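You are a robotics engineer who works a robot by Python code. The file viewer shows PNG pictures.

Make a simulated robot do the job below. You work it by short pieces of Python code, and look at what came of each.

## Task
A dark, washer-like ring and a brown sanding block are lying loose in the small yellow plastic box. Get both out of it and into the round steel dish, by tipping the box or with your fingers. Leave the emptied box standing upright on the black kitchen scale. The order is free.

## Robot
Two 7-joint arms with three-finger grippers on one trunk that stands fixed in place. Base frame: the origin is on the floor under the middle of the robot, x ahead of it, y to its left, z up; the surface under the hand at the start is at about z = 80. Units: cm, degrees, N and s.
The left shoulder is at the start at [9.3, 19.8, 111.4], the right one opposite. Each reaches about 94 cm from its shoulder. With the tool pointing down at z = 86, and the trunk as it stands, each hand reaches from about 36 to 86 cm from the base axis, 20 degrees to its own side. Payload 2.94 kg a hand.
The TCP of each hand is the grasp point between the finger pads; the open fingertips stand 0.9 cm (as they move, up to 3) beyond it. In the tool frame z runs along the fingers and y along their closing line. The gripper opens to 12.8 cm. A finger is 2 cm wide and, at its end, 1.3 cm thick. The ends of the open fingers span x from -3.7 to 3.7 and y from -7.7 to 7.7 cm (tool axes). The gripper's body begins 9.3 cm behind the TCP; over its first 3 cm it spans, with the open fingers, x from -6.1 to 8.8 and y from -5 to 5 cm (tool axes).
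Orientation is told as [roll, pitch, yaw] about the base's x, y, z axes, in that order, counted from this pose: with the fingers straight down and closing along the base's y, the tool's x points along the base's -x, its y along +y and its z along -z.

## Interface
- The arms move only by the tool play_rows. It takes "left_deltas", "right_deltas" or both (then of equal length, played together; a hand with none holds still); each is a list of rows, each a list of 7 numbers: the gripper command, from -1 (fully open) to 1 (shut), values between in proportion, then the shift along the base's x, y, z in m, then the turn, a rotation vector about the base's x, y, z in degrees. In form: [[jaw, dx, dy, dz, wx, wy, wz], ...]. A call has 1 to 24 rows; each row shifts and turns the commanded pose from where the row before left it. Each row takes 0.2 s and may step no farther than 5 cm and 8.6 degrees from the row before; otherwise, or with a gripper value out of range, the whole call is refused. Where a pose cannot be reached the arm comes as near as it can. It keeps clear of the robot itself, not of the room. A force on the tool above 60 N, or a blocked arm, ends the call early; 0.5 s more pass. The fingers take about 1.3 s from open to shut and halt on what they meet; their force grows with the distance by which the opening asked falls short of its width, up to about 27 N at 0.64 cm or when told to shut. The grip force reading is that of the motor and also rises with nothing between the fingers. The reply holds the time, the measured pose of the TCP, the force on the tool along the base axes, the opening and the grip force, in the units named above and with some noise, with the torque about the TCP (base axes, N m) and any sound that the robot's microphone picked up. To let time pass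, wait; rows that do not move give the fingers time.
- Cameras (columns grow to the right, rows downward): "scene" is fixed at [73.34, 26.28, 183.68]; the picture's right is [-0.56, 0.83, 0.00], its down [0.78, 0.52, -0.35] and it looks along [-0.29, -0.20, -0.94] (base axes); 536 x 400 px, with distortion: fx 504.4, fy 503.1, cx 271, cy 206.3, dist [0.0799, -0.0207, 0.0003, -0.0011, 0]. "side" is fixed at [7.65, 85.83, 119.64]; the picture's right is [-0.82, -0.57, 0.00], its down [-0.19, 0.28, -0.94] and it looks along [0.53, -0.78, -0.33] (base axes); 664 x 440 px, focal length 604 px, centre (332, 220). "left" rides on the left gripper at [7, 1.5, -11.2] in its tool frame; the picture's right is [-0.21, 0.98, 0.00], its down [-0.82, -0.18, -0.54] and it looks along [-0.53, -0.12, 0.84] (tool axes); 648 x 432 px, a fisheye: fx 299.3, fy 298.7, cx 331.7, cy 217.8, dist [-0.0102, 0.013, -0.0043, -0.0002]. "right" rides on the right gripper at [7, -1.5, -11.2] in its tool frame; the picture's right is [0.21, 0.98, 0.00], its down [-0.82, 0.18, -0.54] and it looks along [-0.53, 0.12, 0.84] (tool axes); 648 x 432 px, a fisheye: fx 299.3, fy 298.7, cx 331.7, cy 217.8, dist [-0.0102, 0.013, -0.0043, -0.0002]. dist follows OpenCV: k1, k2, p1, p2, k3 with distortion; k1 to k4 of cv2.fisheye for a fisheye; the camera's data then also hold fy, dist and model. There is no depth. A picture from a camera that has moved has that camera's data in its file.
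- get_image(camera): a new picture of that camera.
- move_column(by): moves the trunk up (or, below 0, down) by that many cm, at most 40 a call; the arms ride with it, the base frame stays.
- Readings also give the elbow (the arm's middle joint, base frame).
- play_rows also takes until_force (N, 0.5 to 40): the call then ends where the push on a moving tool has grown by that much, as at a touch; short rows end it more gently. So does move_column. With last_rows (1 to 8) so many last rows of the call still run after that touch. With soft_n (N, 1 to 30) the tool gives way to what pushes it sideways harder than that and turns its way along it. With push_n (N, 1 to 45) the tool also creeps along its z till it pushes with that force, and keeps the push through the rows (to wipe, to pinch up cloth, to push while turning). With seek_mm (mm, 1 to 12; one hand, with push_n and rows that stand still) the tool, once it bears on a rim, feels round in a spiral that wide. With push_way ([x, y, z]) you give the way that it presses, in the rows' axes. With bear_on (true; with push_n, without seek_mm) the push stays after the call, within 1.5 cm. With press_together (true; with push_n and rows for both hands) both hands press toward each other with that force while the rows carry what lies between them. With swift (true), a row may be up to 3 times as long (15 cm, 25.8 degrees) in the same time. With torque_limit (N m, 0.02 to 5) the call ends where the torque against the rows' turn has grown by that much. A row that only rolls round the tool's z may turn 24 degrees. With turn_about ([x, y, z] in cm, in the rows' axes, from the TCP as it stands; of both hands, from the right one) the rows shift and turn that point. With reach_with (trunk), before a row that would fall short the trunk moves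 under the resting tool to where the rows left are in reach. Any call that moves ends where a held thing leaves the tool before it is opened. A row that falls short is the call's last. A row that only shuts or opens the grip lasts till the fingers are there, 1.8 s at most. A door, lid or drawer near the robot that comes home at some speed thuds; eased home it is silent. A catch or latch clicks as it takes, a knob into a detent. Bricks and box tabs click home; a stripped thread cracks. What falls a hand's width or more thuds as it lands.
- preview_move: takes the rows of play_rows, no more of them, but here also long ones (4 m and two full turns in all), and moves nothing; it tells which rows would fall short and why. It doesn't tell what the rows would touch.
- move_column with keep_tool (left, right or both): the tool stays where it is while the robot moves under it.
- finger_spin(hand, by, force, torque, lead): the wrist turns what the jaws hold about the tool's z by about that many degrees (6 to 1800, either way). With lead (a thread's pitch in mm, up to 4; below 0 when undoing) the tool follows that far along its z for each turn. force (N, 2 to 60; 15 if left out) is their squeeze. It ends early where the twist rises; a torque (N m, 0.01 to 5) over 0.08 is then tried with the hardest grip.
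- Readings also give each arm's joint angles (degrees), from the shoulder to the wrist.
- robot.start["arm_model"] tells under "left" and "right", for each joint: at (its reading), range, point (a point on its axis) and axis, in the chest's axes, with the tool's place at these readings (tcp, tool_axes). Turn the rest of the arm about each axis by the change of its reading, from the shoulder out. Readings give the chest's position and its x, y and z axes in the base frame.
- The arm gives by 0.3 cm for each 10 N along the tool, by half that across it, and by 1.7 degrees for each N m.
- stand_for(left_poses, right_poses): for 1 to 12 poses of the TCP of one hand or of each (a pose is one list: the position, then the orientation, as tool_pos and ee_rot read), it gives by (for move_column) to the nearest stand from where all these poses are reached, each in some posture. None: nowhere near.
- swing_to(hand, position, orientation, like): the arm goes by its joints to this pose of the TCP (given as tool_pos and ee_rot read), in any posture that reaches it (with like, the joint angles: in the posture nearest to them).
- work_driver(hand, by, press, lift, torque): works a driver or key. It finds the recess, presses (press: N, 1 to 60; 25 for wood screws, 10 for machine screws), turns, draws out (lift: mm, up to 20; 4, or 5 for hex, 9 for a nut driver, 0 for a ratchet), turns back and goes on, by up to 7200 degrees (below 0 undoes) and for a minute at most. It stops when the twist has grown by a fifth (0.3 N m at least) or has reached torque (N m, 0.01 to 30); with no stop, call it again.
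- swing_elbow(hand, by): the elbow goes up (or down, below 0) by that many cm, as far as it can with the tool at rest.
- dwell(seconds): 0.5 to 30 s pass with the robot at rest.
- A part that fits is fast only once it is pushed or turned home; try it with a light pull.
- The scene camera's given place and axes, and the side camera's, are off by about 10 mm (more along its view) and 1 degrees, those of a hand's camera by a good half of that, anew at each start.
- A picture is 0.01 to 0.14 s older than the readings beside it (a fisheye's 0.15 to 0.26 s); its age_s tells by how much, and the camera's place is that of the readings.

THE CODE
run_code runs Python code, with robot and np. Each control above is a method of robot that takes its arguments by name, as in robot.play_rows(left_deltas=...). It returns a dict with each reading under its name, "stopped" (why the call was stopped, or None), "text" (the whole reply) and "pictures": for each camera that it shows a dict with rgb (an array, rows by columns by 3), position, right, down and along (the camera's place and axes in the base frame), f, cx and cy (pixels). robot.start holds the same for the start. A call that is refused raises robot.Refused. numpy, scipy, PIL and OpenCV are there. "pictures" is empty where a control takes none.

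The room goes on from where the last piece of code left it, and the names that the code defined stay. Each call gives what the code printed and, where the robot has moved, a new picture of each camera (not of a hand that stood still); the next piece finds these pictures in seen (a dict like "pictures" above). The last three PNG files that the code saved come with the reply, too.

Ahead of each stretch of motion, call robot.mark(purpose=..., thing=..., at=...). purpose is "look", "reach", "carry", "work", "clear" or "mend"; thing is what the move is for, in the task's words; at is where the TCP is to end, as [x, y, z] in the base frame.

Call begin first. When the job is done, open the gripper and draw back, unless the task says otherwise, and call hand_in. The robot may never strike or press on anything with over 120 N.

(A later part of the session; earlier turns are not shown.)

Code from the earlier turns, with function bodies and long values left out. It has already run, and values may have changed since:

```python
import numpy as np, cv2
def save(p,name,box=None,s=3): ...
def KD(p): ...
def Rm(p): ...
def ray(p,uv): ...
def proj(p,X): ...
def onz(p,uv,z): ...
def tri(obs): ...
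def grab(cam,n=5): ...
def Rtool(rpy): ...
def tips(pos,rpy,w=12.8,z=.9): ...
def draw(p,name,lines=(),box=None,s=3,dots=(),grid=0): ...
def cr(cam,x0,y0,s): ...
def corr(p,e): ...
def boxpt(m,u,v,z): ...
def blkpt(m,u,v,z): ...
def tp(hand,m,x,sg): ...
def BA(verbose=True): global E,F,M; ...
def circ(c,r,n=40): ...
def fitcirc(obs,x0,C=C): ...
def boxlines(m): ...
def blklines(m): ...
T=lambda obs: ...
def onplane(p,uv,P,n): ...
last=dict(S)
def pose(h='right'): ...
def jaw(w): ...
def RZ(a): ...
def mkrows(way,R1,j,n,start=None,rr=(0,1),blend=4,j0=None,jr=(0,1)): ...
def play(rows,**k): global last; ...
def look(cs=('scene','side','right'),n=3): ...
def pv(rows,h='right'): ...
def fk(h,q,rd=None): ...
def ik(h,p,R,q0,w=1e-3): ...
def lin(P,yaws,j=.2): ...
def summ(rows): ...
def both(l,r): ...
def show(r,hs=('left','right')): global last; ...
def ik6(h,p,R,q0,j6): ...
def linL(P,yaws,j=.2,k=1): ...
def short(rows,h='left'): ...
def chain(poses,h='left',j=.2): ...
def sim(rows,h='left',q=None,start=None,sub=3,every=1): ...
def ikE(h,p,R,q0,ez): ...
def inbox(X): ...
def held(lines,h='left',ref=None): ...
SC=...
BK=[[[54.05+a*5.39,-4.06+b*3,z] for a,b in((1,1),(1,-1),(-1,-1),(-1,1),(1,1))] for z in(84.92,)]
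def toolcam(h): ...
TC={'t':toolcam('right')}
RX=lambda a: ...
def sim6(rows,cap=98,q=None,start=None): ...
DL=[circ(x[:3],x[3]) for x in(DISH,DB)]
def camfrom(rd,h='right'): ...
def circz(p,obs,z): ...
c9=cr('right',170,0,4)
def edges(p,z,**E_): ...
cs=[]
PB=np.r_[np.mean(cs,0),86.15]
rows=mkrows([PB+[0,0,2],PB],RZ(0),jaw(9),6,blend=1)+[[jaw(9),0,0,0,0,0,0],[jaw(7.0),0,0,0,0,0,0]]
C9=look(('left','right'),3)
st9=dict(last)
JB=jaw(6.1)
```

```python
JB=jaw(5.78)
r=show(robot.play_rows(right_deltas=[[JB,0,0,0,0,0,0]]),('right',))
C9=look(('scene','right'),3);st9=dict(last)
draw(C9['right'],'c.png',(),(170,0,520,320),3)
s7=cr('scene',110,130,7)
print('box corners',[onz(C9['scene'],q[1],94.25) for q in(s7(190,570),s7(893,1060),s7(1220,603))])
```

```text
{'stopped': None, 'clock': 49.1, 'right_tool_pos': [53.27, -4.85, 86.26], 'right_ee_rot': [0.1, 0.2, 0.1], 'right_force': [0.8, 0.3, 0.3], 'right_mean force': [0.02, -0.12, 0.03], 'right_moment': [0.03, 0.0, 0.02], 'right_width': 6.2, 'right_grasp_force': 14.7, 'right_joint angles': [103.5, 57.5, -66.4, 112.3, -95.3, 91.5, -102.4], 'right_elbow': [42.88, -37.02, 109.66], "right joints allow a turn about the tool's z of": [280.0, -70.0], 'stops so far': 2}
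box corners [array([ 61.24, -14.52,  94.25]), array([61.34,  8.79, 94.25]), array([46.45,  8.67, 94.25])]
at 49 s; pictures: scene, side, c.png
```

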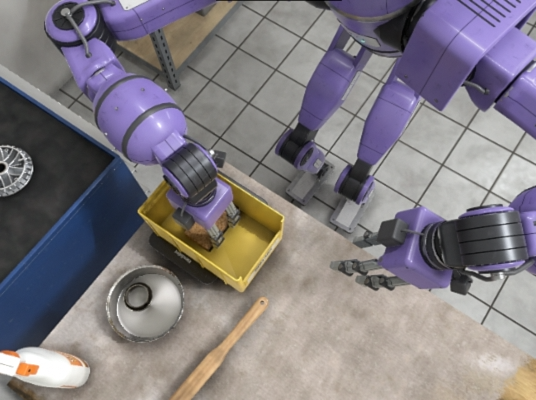

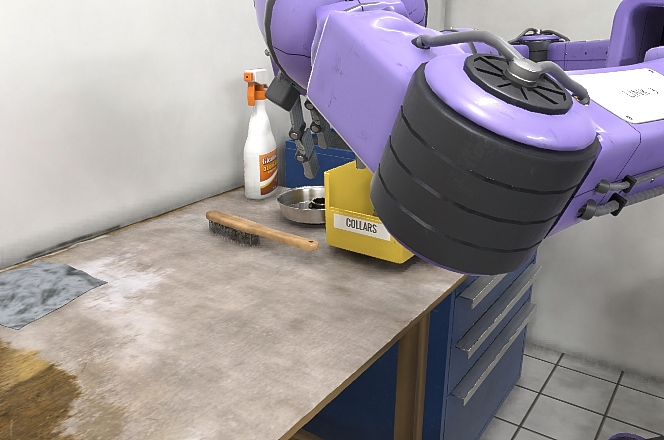

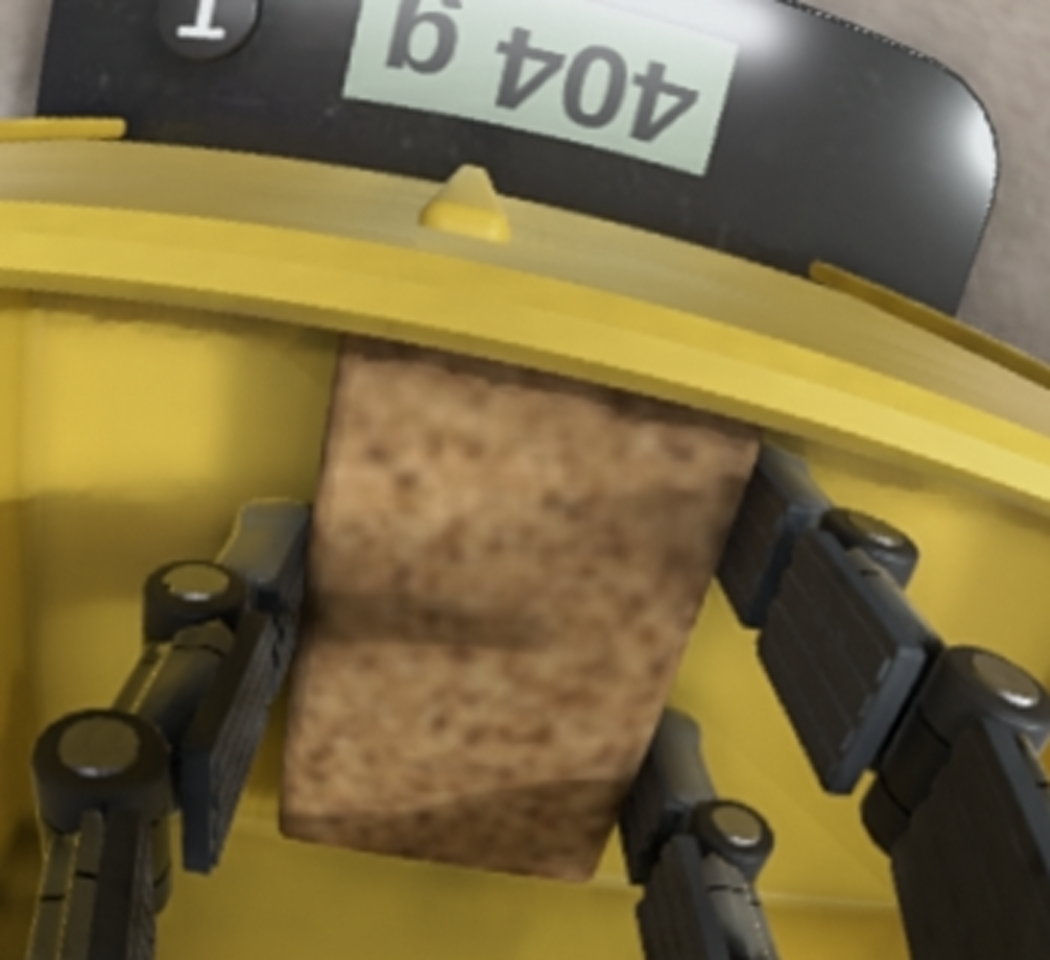

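```python
PD2=np.array([73.45,-3.8,86.35])
robot.mark(purpose='carry',thing='brown sanding block',at=PD2.tolist())
p,R=pose()
r=show(robot.play_rows(right_deltas=mkrows([p+[0,0,1.5],[54.0,-5.0,96.5]],None,JB,7,blend=1)),('right',))
C9=look(('right',),3);st9=dict(last)
bt=[[[a*5.42,b*3.1,z] for a,b in((1,1),(1,-1),(-1,-1),(-1,1),(1,1))] for z in(1.45,4.2)]
draw(TC['t']|{'rgb':C9['right']['rgb']},'c.png',bt,(200,30,480,320),4)
rows=mkrows([[54.3,-5.1,99.9],[69,-5.8,99.7],PD2+[-.3,-.3,6],PD2+[0,0,1.3]],RX(-21),JB,18,rr=(.68,.99),blend=2.5)
print(short(rows,'right'));q=sim6(rows,103)
```

```text
max step 2.29 0.0
{'stopped': None, 'clock': 50.9, 'right_tool_pos': [54.09, -5.13, 96.47], 'right_ee_rot': [0.1, 0.2, 0.1], 'right_force': [-0.2, 0.0, -0.7], 'right_moment': [0.03, 0.02, -0.01], 'right_width': 6.2, 'right_grasp_force': 14.7, 'right_joint angles': [111.8, 59.0, -60.5, 110.1, -85.4, 99.8, -103.2], 'right_elbow': [43.61, -36.58, 114.69], "right joints allow a turn about the tool's z of": [250.0, -60.0], 'stops so far': 2}
max step 2.61 4.86
every row is in reach
   [54.1  -5.13 96.7 ] [0. 0. 0.] [ 112.   59.  -60.  110.  -85.  100. -103.]
   [54.15 -5.12 97.37] [0. 0. 0.] [ 112.   59.  -60.  110.  -85.  100. -103.]
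   [54.36 -5.12 98.46] [0. 0. 0.] [ 113.   59.  -60.  109.  -84.  101. -104.]
   [55.31 -5.15 99.57] [0. 0. 0.] [ 115.   59.  -59.  106.  -83.  102. -105.]
   [57.12 -5.23 99.86] [0. 0. 0.] [ 115.   58.  -60.  103.  -84.  103. -108.]
   [59.26 -5.34 99.83] [0. 0. 0.] [ 116.   56.  -60.   98.  -85.  103. -112.]
   [61.63 -5.45 99.8 ] [0. 0. 0.] [ 116.   55.  -61.   93.  -86.  103. -115.]
   [64.16 -5.57 99.77] [0. 0. 0.] [ 117.   53.  -62.   87.  -88.  103. -120.]
   [66.76 -5.69 99.72] [0. 0. 0.] [ 118.   51.  -63.   80.  -89.  103. -124.]
   [69.16 -5.58 98.83] [0. 0. 0.] [ 118.   48.  -64.   74.  -90.  102. -128.]
   [70.62 -5.14 96.84] [0. 0. 0.] [ 118.   46.  -65.   70.  -92.  100. -131.]
   [71.76 -4.67 94.81] [-5.  0.  0.] [ 119.   42.  -68.   64.  -95.  100. -132.]
   [72.67 -4.28 92.91] [-10.   0.   0.] [ 119.   38.  -71.   59.  -98.  101. -133.]
   [73.15 -4.05 91.14] [-14.   0.   0.] [ 119.   34.  -74.   55. -100.  101. -134.]
   [73.32 -3.93 89.65] [-17.   0.   0.] [ 119.   32.  -76.   53. -102.  101. -134.]
   [73.39 -3.86 88.55] [-20.   0.   0.] [ 119.   30.  -77.   50. -103.  102. -134.]
   [73.44 -3.81 87.88] [-21.   0.   0.] [ 119.   28.  -78.   49. -104.  102. -135.]
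   [73.45 -3.8  87.65] [-21.   0.   0.] [ 119.   28.  -78.   49. -104.  101. -135.]
at 51 s; pictures: scene, right, side, c.png
```

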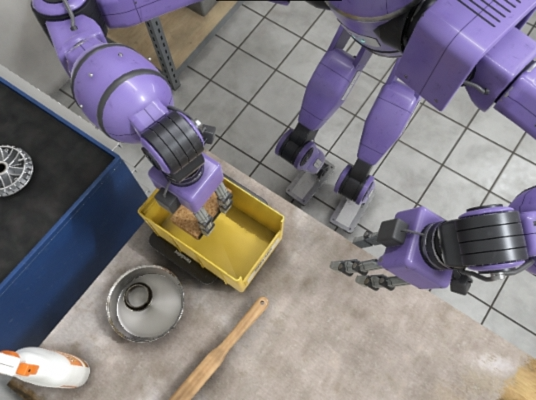

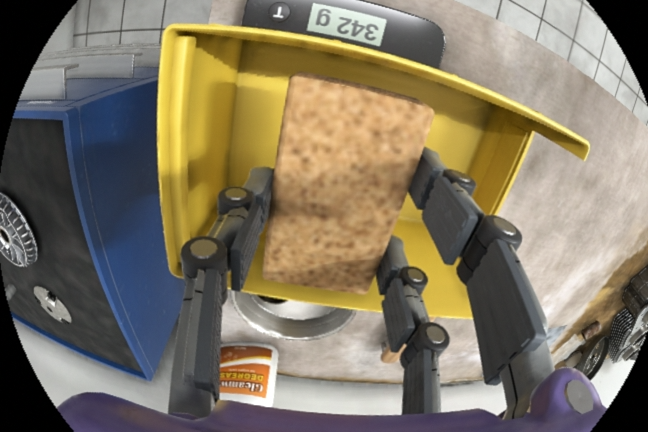

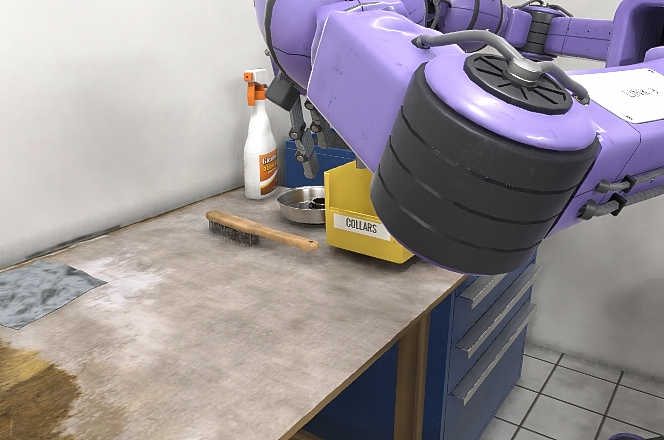

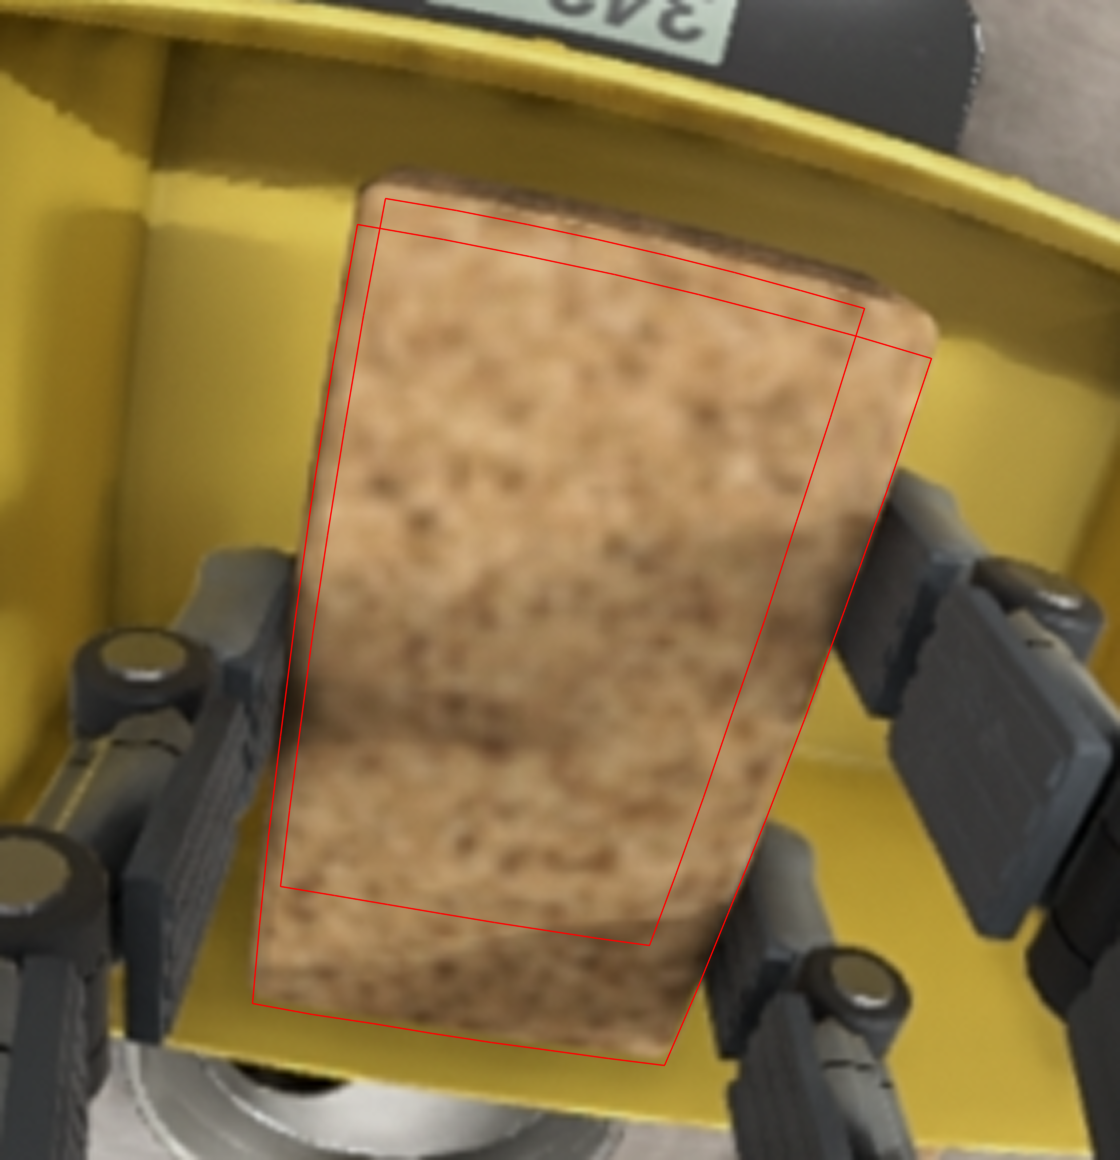

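```python
PD2=np.array([73.68,-4.0,86.35])
rows=mkrows([[54.3,-5.1,100.0],[69.3,-5.8,99.8],PD2+[-.3,-.3,6],PD2+[0,0,1.4]],RX(-20),JB,18,rr=(.70,.99),blend=2.5)
r=show(robot.play_rows(right_deltas=rows),('right',))
C9=look(('right','side'),3);st9=dict(last)
def inhand(L,rd): return [np.array(l)@Rtool(rd['right_ee_rot']).T+rd['right_tool_pos'] for l in L]
bt=[[[.25+a*5.55,b*3.1,z] for a,b in((1,1),(1,-1),(-1,-1),(-1,1),(1,1))] for z in(4.2,)]
Bc=inhand(bt,st9)[0][:4];print(Bc,np.linalg.norm(Bc[:,:2]-[73.45,-5.42],axis=1))
draw(camfrom(st9)|{'rgb':C9['right']['rgb']},'a.png',[circ([73.45,-5.44,84.1],7.56),circ([73.45,-5.42,81.17],6.4)]+inhand(bt,st9),(150,20,550,380),3)
draw(C9['side'],'b.png',(),(250,130,370,240),8)
```

```text
max step 2.64 4.95
{'stopped': None, 'clock': 54.8, 'right_tool_pos': [73.62, -4.01, 87.66], 'right_ee_rot': [-20.2, -0.2, -0.2], 'right_force': [0.8, -0.5, -0.8], 'right_moment': [0.0, -0.02, 0.03], 'right_width': 6.2, 'right_grasp_force': 14.6, 'right_joint angles': [117.7, 28.6, -74.9, 49.3, -106.4, 102.2, -134.8], 'right_elbow': [48.22, -17.82, 111.84], "right joints allow a turn about the tool's z of": [310.0, -30.0], 'stops so far': 2}
[[67.84 -2.53 82.63]
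 [67.81 -8.35 84.77]
 [78.91 -8.39 84.81]
 [78.94 -2.57 82.67]] [6.31 6.35 6.22 6.19]
at 55 s; pictures: scene, right, side, a.png, b.png
```

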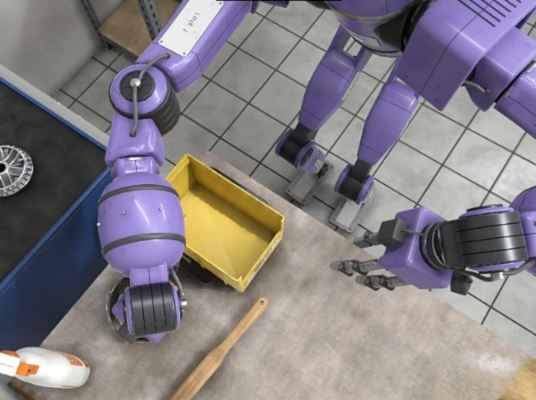

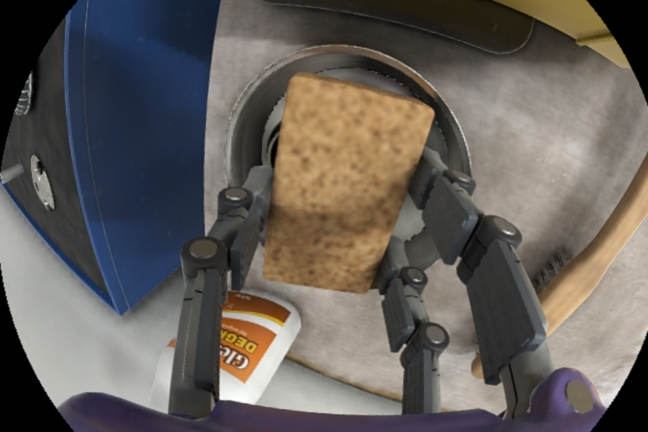

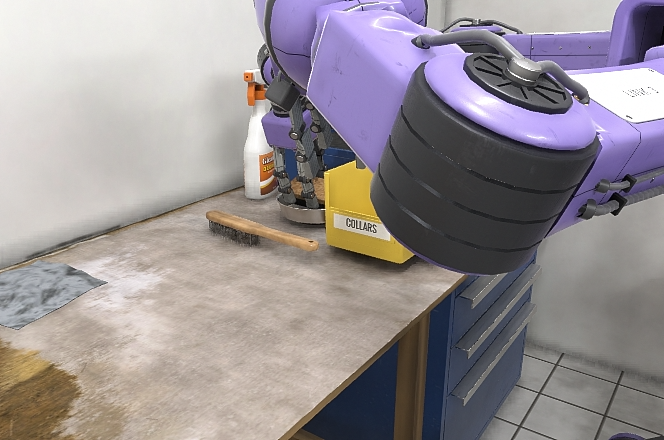

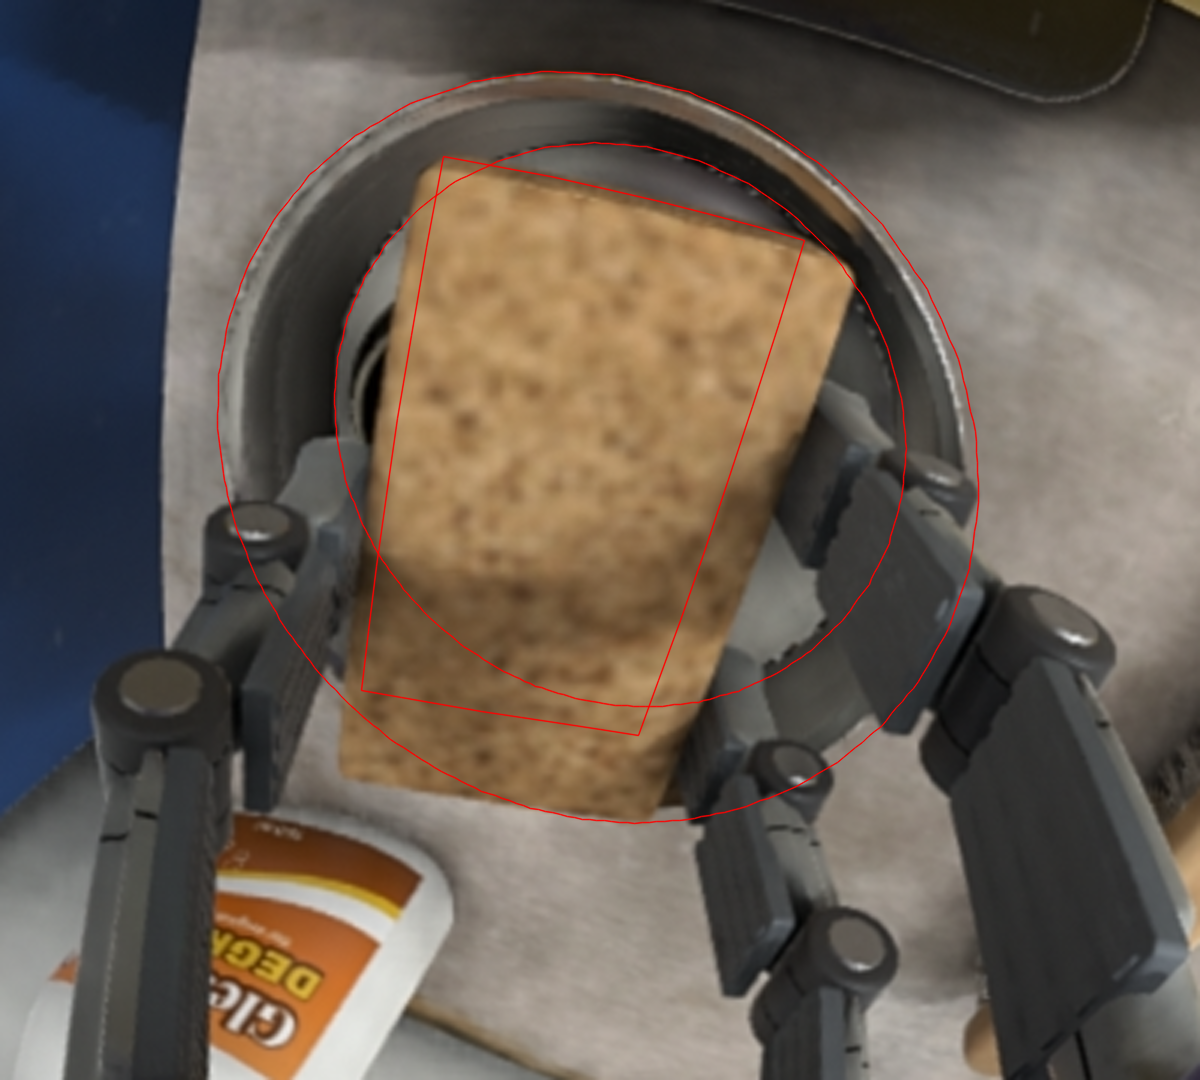

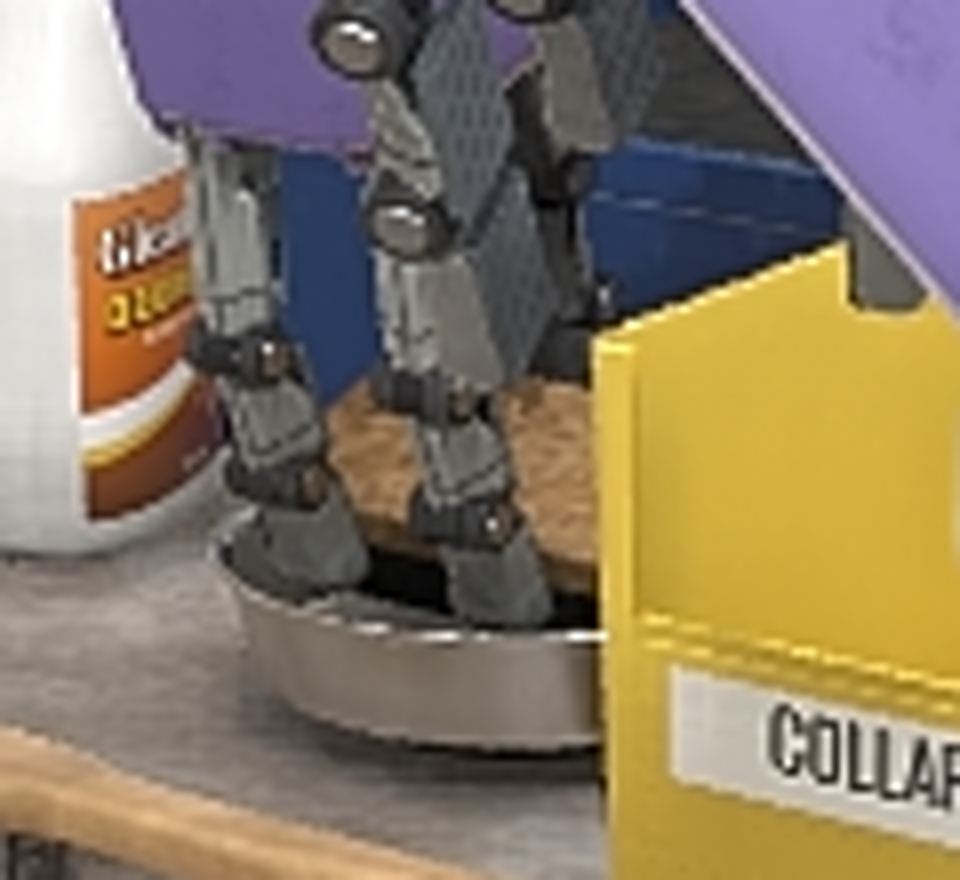

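```python
r=show(robot.play_rows(right_deltas=[[JB,.0005,0,-.004,0,0,0]]+[[JB,0,0,-.0025,0,0,0]]*6,until_force=2.5),('right',))
if r['stopped'] and last['right_tool_pos'][2]<86.95:
    robot.mark(purpose='clear',thing='brown sanding block',at=[68,-19,100])
    r=show(robot.play_rows(right_deltas=[[jaw(7.3),0,0,0,0,0,0]]*2),('right',))
```

```text
{'stopped': "stopped in row 3 (right hand): the force on the tool changed by as much as was asked; the commanded pose now lies on the row's line, as far along as the tool got", 'clock': 56.0, 'right_tool_pos': [73.67, -3.98, 87.12], 'right_ee_rot': [-20.2, -0.1, -0.1], 'right_force': [0.7, -1.4, 0.9], 'right_moment': [-0.02, 0.01, 0.05], 'right_width': 6.2, 'right_grasp_force': 14.6, 'right_joint angles': [117.3, 28.6, -75.1, 49.3, -106.5, 101.7, -134.8], 'right_elbow': [48.07, -17.95, 111.12], "right joints allow a turn about the tool's z of": [310.0, -30.0], 'stops so far': 2, 'stopped in row 3 (right hand)': "the force on the tool changed by as much as was asked; the commanded pose now lies on the row's line, as far along as the tool got"}
at 56 s; pictures: scene, right, side
```

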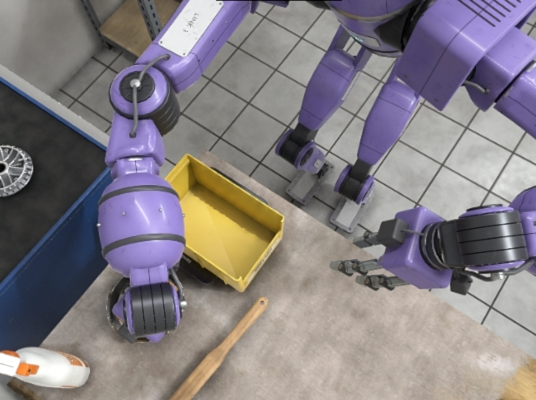

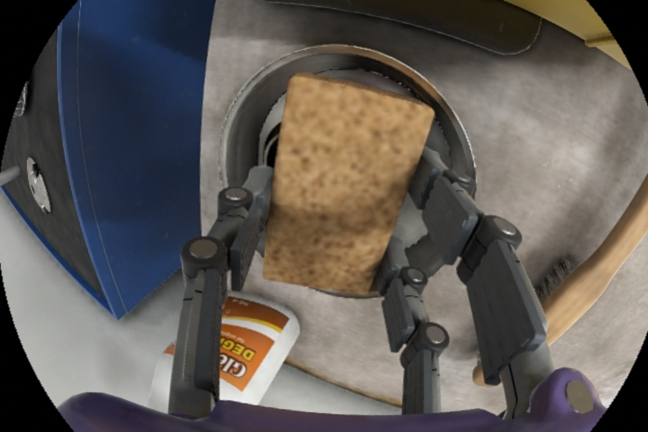

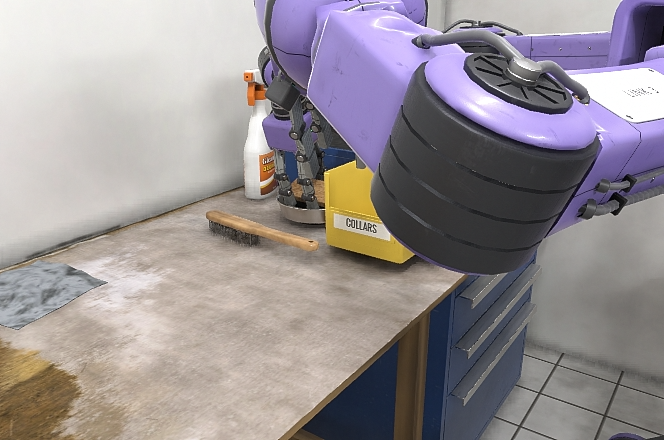

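```python
r=show(robot.dwell(seconds=0.6),('right',))
C9=look(('right','side','scene'),4);st9=dict(last)
draw(camfrom(st9)|{'rgb':C9['right']['rgb']},'a.png',[circ([73.45,-5.44,84.1],7.56),circ([73.45,-5.42,81.17],6.4),circ([73.42,-8.1,82.55],2.33)],(200,30,500,320),4)
draw(C9['side'],'b.png',DL,(250,130,370,240),8)
```

```text
{'stopped': None, 'clock': 56.6, 'right_tool_pos': [73.67, -3.97, 87.12], 'right_ee_rot': [-20.2, -0.1, -0.1], 'right_force': [1.5, -1.4, 0.8], 'right_mean force': [1.7, -1.18, 0.42], 'right_moment': [-0.03, -0.03, 0.07], 'right_width': 6.2, 'right_grasp_force': 14.2, 'right_joint angles': [117.3, 28.6, -75.1, 49.4, -106.5, 101.7, -134.8], 'right_elbow': [48.07, -17.95, 111.12], 'stops so far': 2}
at 57 s; pictures: scene, side, a.png, b.png
```

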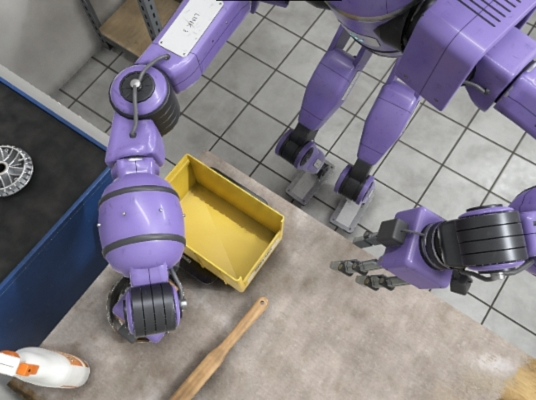

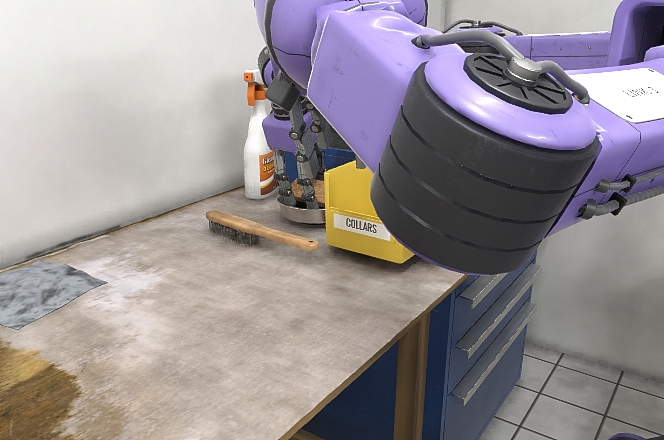

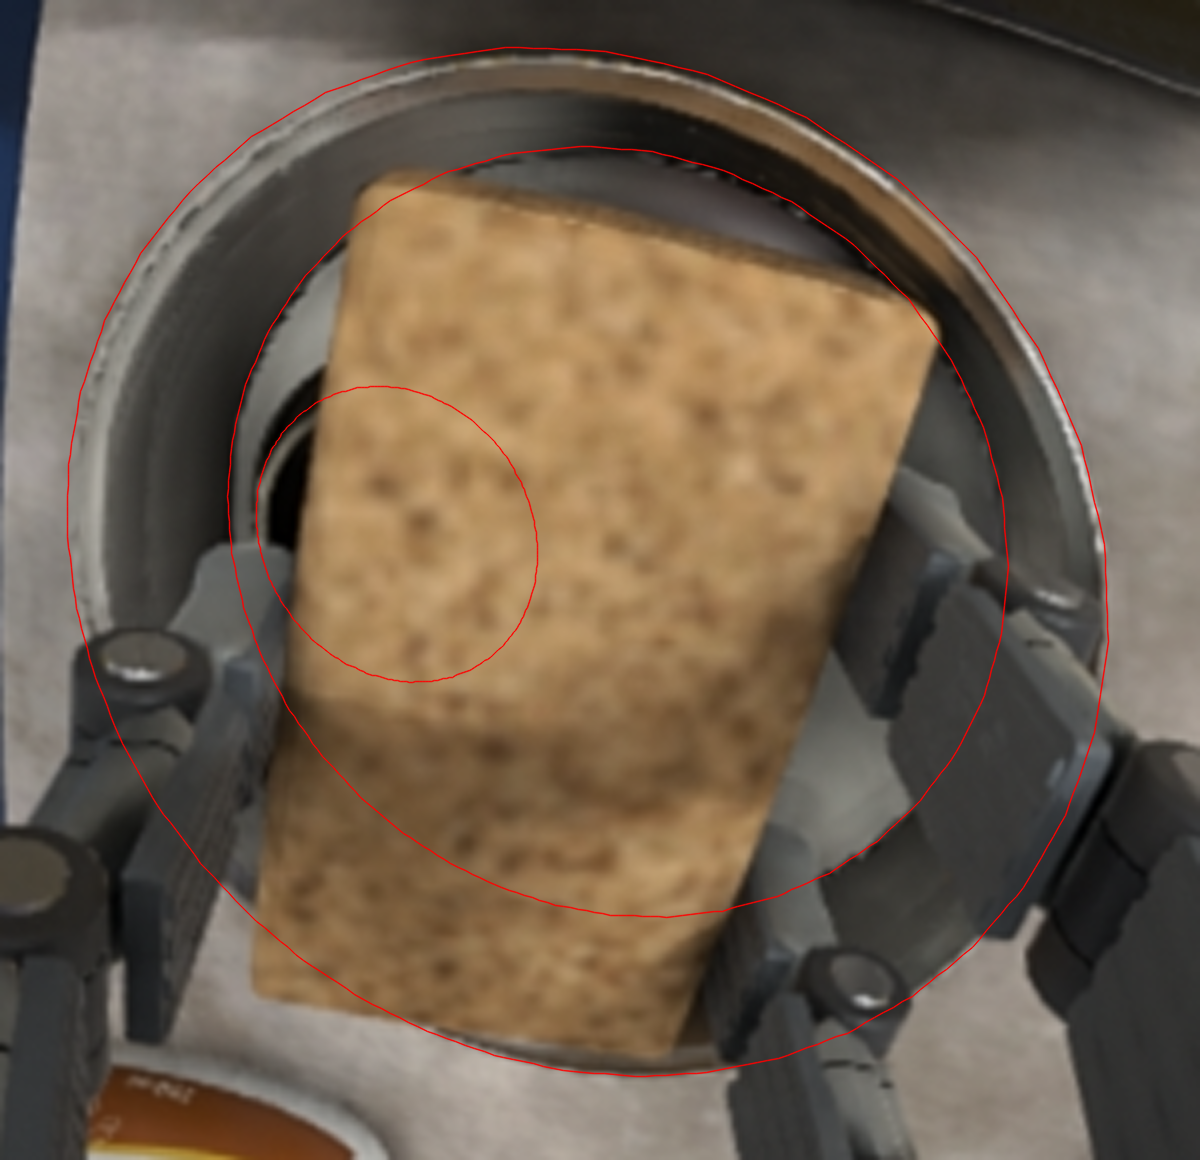

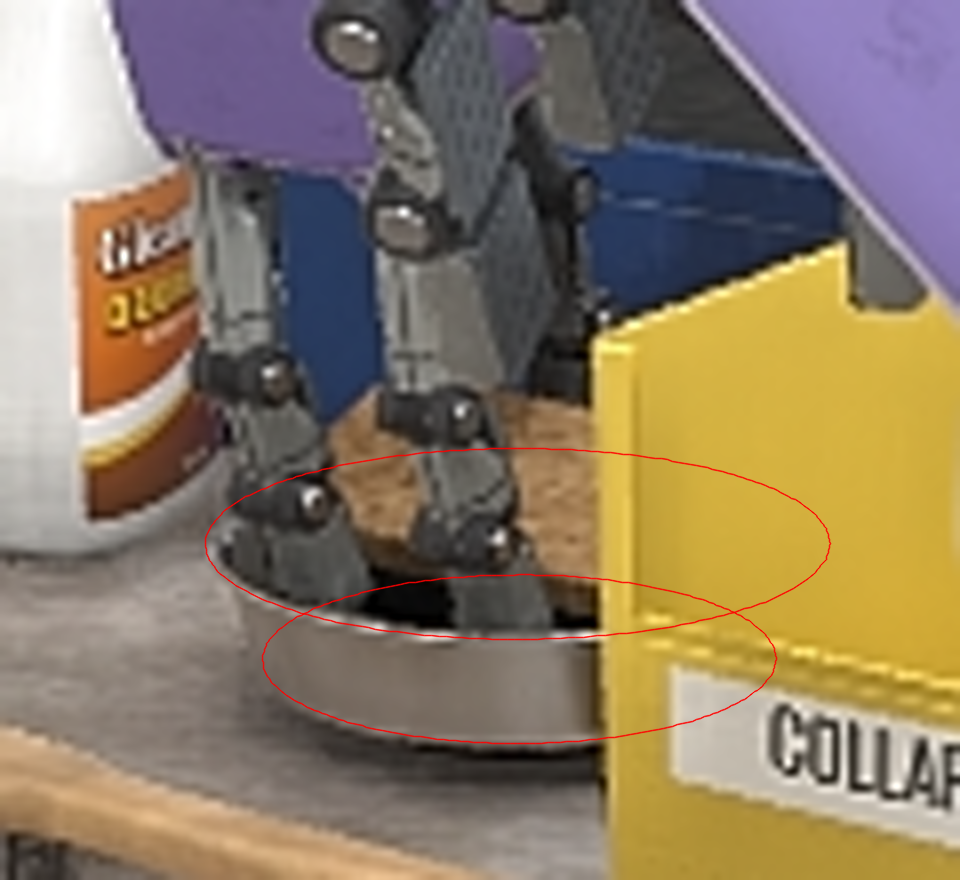

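```python
robot.mark(purpose='carry',thing='brown sanding block',at=[73.8,-4.4,86.6])
r=show(robot.play_rows(right_deltas=[[JB,.0015,-.004,-.0005,0,0,0]]+[[JB,0,0,-.002,0,0,0]]*5,until_force=3.5),('right',))
```

```text
{'stopped': "stopped in row 6 (right hand): the force on the tool changed by as much as was asked; the commanded pose now lies on the row's line, as far along as the tool got", 'clock': 58.3, 'right_tool_pos': [73.83, -4.42, 86.48], 'right_ee_rot': [-20.1, -0.1, -0.2], 'right_force': [0.1, -0.1, -0.8], 'right_moment': [-0.03, -0.01, -0.01], 'right_width': 6.2, 'right_grasp_force': 14.5, 'right_joint angles': [116.8, 28.6, -75.4, 48.9, -106.6, 101.0, -135.2], 'right_elbow': [47.93, -18.05, 111.07], "right joints allow a turn about the tool's z of": [310.0, -30.0], 'stops so far': 2, 'stopped in row 6 (right hand)': "the force on the tool changed by as much as was asked; the commanded pose now lies on the row's line, as far along as the tool got"}
at 58 s; pictures: scene, right, side
```

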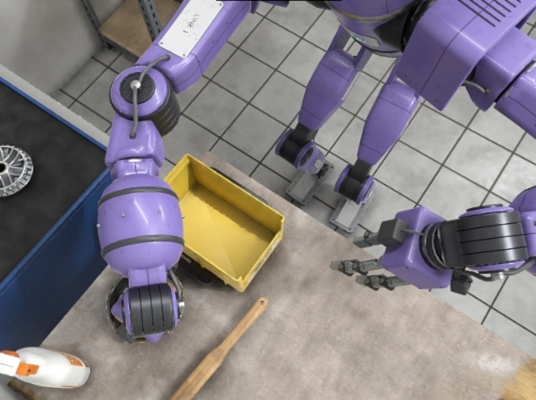

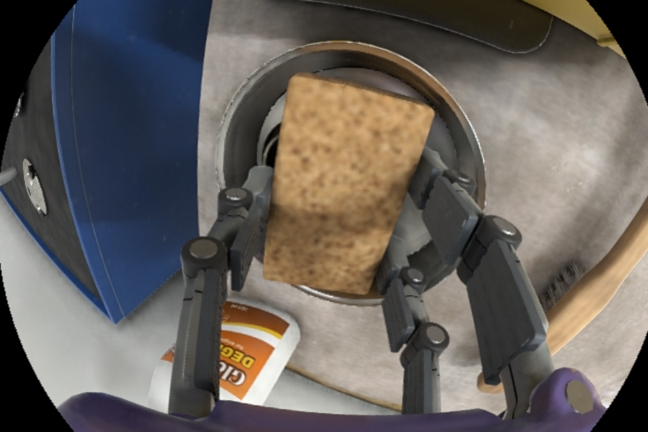

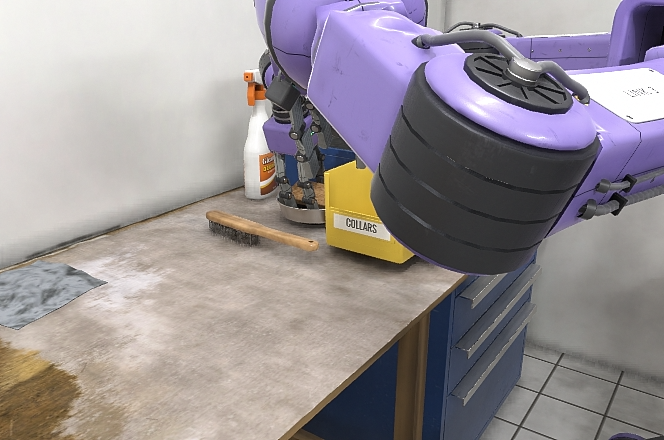

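```python
robot.mark(purpose='clear',thing='brown sanding block',at=[68,-22,101])
r=show(robot.play_rows(right_deltas=[[jaw(7.3),0,0,0,0,0,0]]*2),('right',))
p,R=pose()
rows=mkrows([p+[0,1.0,3.0],p+[-.8,-2,8.5],[68,-22,101]],RZ(0),-1,15,rr=(.08,.4),blend=3,j0=jaw(7.3),jr=(.27,.7))
print(short(rows,'right'));q=sim6(rows,103)
```

```text
{'stopped': None, 'clock': 59.2, 'right_tool_pos': [73.83, -4.43, 86.47], 'right_ee_rot': [-20.1, -0.1, -0.2], 'right_force': [1.3, -0.9, -0.5], 'right_mean force': [-0.1, -0.33, 0.07], 'right_moment': [0.0, 0.02, -0.07], 'right_width': 7.31, 'right_grasp_force': 0.1, 'right_joint angles': [116.8, 28.6, -75.3, 48.9, -106.7, 101.0, -135.2], 'right_elbow': [47.93, -18.05, 111.07], "right joints allow a turn about the tool's z of": [310.0, -30.0], 'stops so far': 2}
max step 2.75 6.0
every row is in reach
   [73.83 -4.34 86.74] [-20.  -0.  -0.] [ 117.   29.  -75.   49. -107.  101. -135.]
   [73.82 -4.12 87.56] [-20.  -0.  -0.] [ 118.   29.  -75.   49. -106.  102. -135.]
   [73.77 -3.98 88.93] [-19.  -0.  -0.] [ 118.   29.  -74.   50. -106.  103. -135.]
   [73.62 -4.28 90.74] [-15.  -0.  -0.] [ 118.   33.  -72.   54. -103.  102. -135.]
   [73.35 -5.22 92.73] [-9. -0. -0.] [ 118.   38.  -68.   58. -100.  102. -135.]
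   [72.89 -6.8  94.62] [-3. -0. -0.] [ 116.   43.  -64.   63.  -97.  101. -135.]
   [72.2  -9.01 95.97] [0. 0. 0.] [ 115.   48.  -62.   68.  -94.  100. -135.]
   [ 71.4  -11.47  96.92] [0. 0. 0.] [ 114.   52.  -61.   71.  -93.  101. -136.]
   [ 70.63 -13.87  97.85] [0. 0. 0.] [ 114.   55.  -60.   74.  -92.  102. -136.]
   [ 69.9  -16.12  98.72] [0. 0. 0.] [ 113.   59.  -59.   76.  -91.  103. -137.]
   [ 69.26 -18.11  99.49] [0. 0. 0.] [ 113.   61.  -59.   78.  -90.  103. -138.]
   [ 68.73 -19.75 100.13] [0. 0. 0.] [ 113.   64.  -59.   79.  -90.  104. -139.]
   [ 68.33 -20.98 100.61] [0. 0. 0.] [ 113.   66.  -59.   80.  -89.  104. -139.]
   [ 68.08 -21.74 100.9 ] [0. 0. 0.] [ 113.   67.  -59.   80.  -88.  104. -140.]
   [ 68. -22. 101.] [0. 0. 0.] [ 113.   67.  -60.   80.  -88.  103. -140.]
at 59 s; pictures: scene, right, side
```

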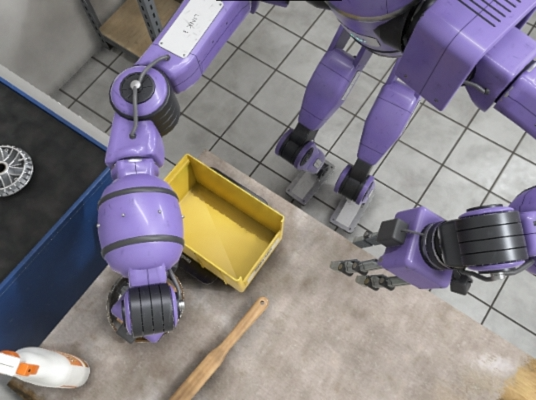

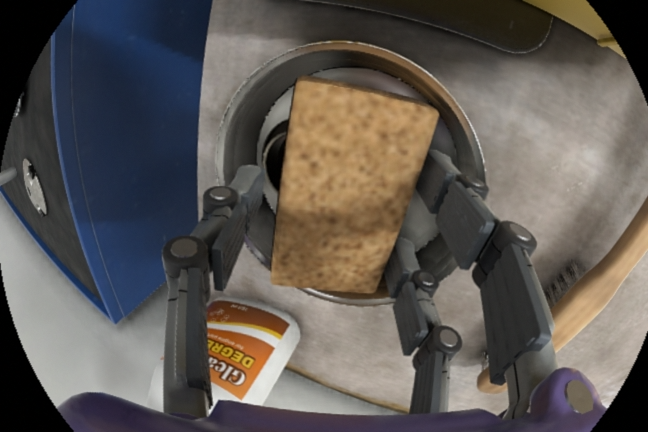

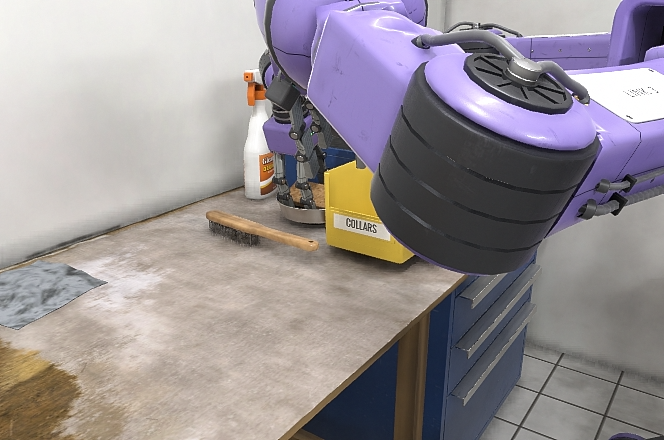

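```python
p,R=pose()
rows=mkrows([p+[0,1.45,3.0],p+[-.8,-1.5,8.5],[68,-22,101]],RZ(0),-1,17,rr=(.09,.38),blend=1,j0=jaw(7.3),jr=(.28,.7))
r=show(robot.play_rows(right_deltas=rows,left_deltas=[[-1,0,0,0,0,0,0]]*len(rows)))
CF=look(('right','side','scene','left'),4)
draw(CF['scene'],'a.png',SC+DL,(80,130,310,360),6)
draw(CF['side'],'b.png',(),(190,60,440,280),5)
draw(CF['right'],'c.png',(),(300,0,648,330),4)
```

```text
max step 2.52 5.96
{'stopped': None, 'clock': 63.0, 'left_tool_pos': [47.96, 24.94, 103.82], 'left_ee_rot': [2.4, -30.1, -76.3], 'left_force': [-0.6, 0.9, 0.3], 'left_moment': [0.02, -0.02, -0.02], 'left_width': 12.74, 'left_grasp_force': 0.0, 'left_joint angles': [36.3, 91.5, 21.3, 120.4, 115.5, -84.1, -31.4], 'left_elbow': [18.82, 55.12, 111.84], 'right_tool_pos': [68.04, -21.83, 101.11], 'right_ee_rot': [0.0, 0.1, 0.1], 'right_force': [-1.0, 0.5, 0.4], 'right_moment': [0.01, 0.01, -0.01], 'right_width': 12.81, 'right_grasp_force': 0.0, 'right_joint angles': [113.6, 66.9, -59.2, 80.1, -88.0, 104.2, -140.2], 'right_elbow': [41.14, -40.38, 116.66], "left joints allow a turn about the tool's z of": [150.0, -210.0], "right joints allow a turn about the tool's z of": [310.0, -30.0], 'stops so far': 2}
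at 63 s; pictures: scene, right, left, side, a.png, b.png, c.png
```

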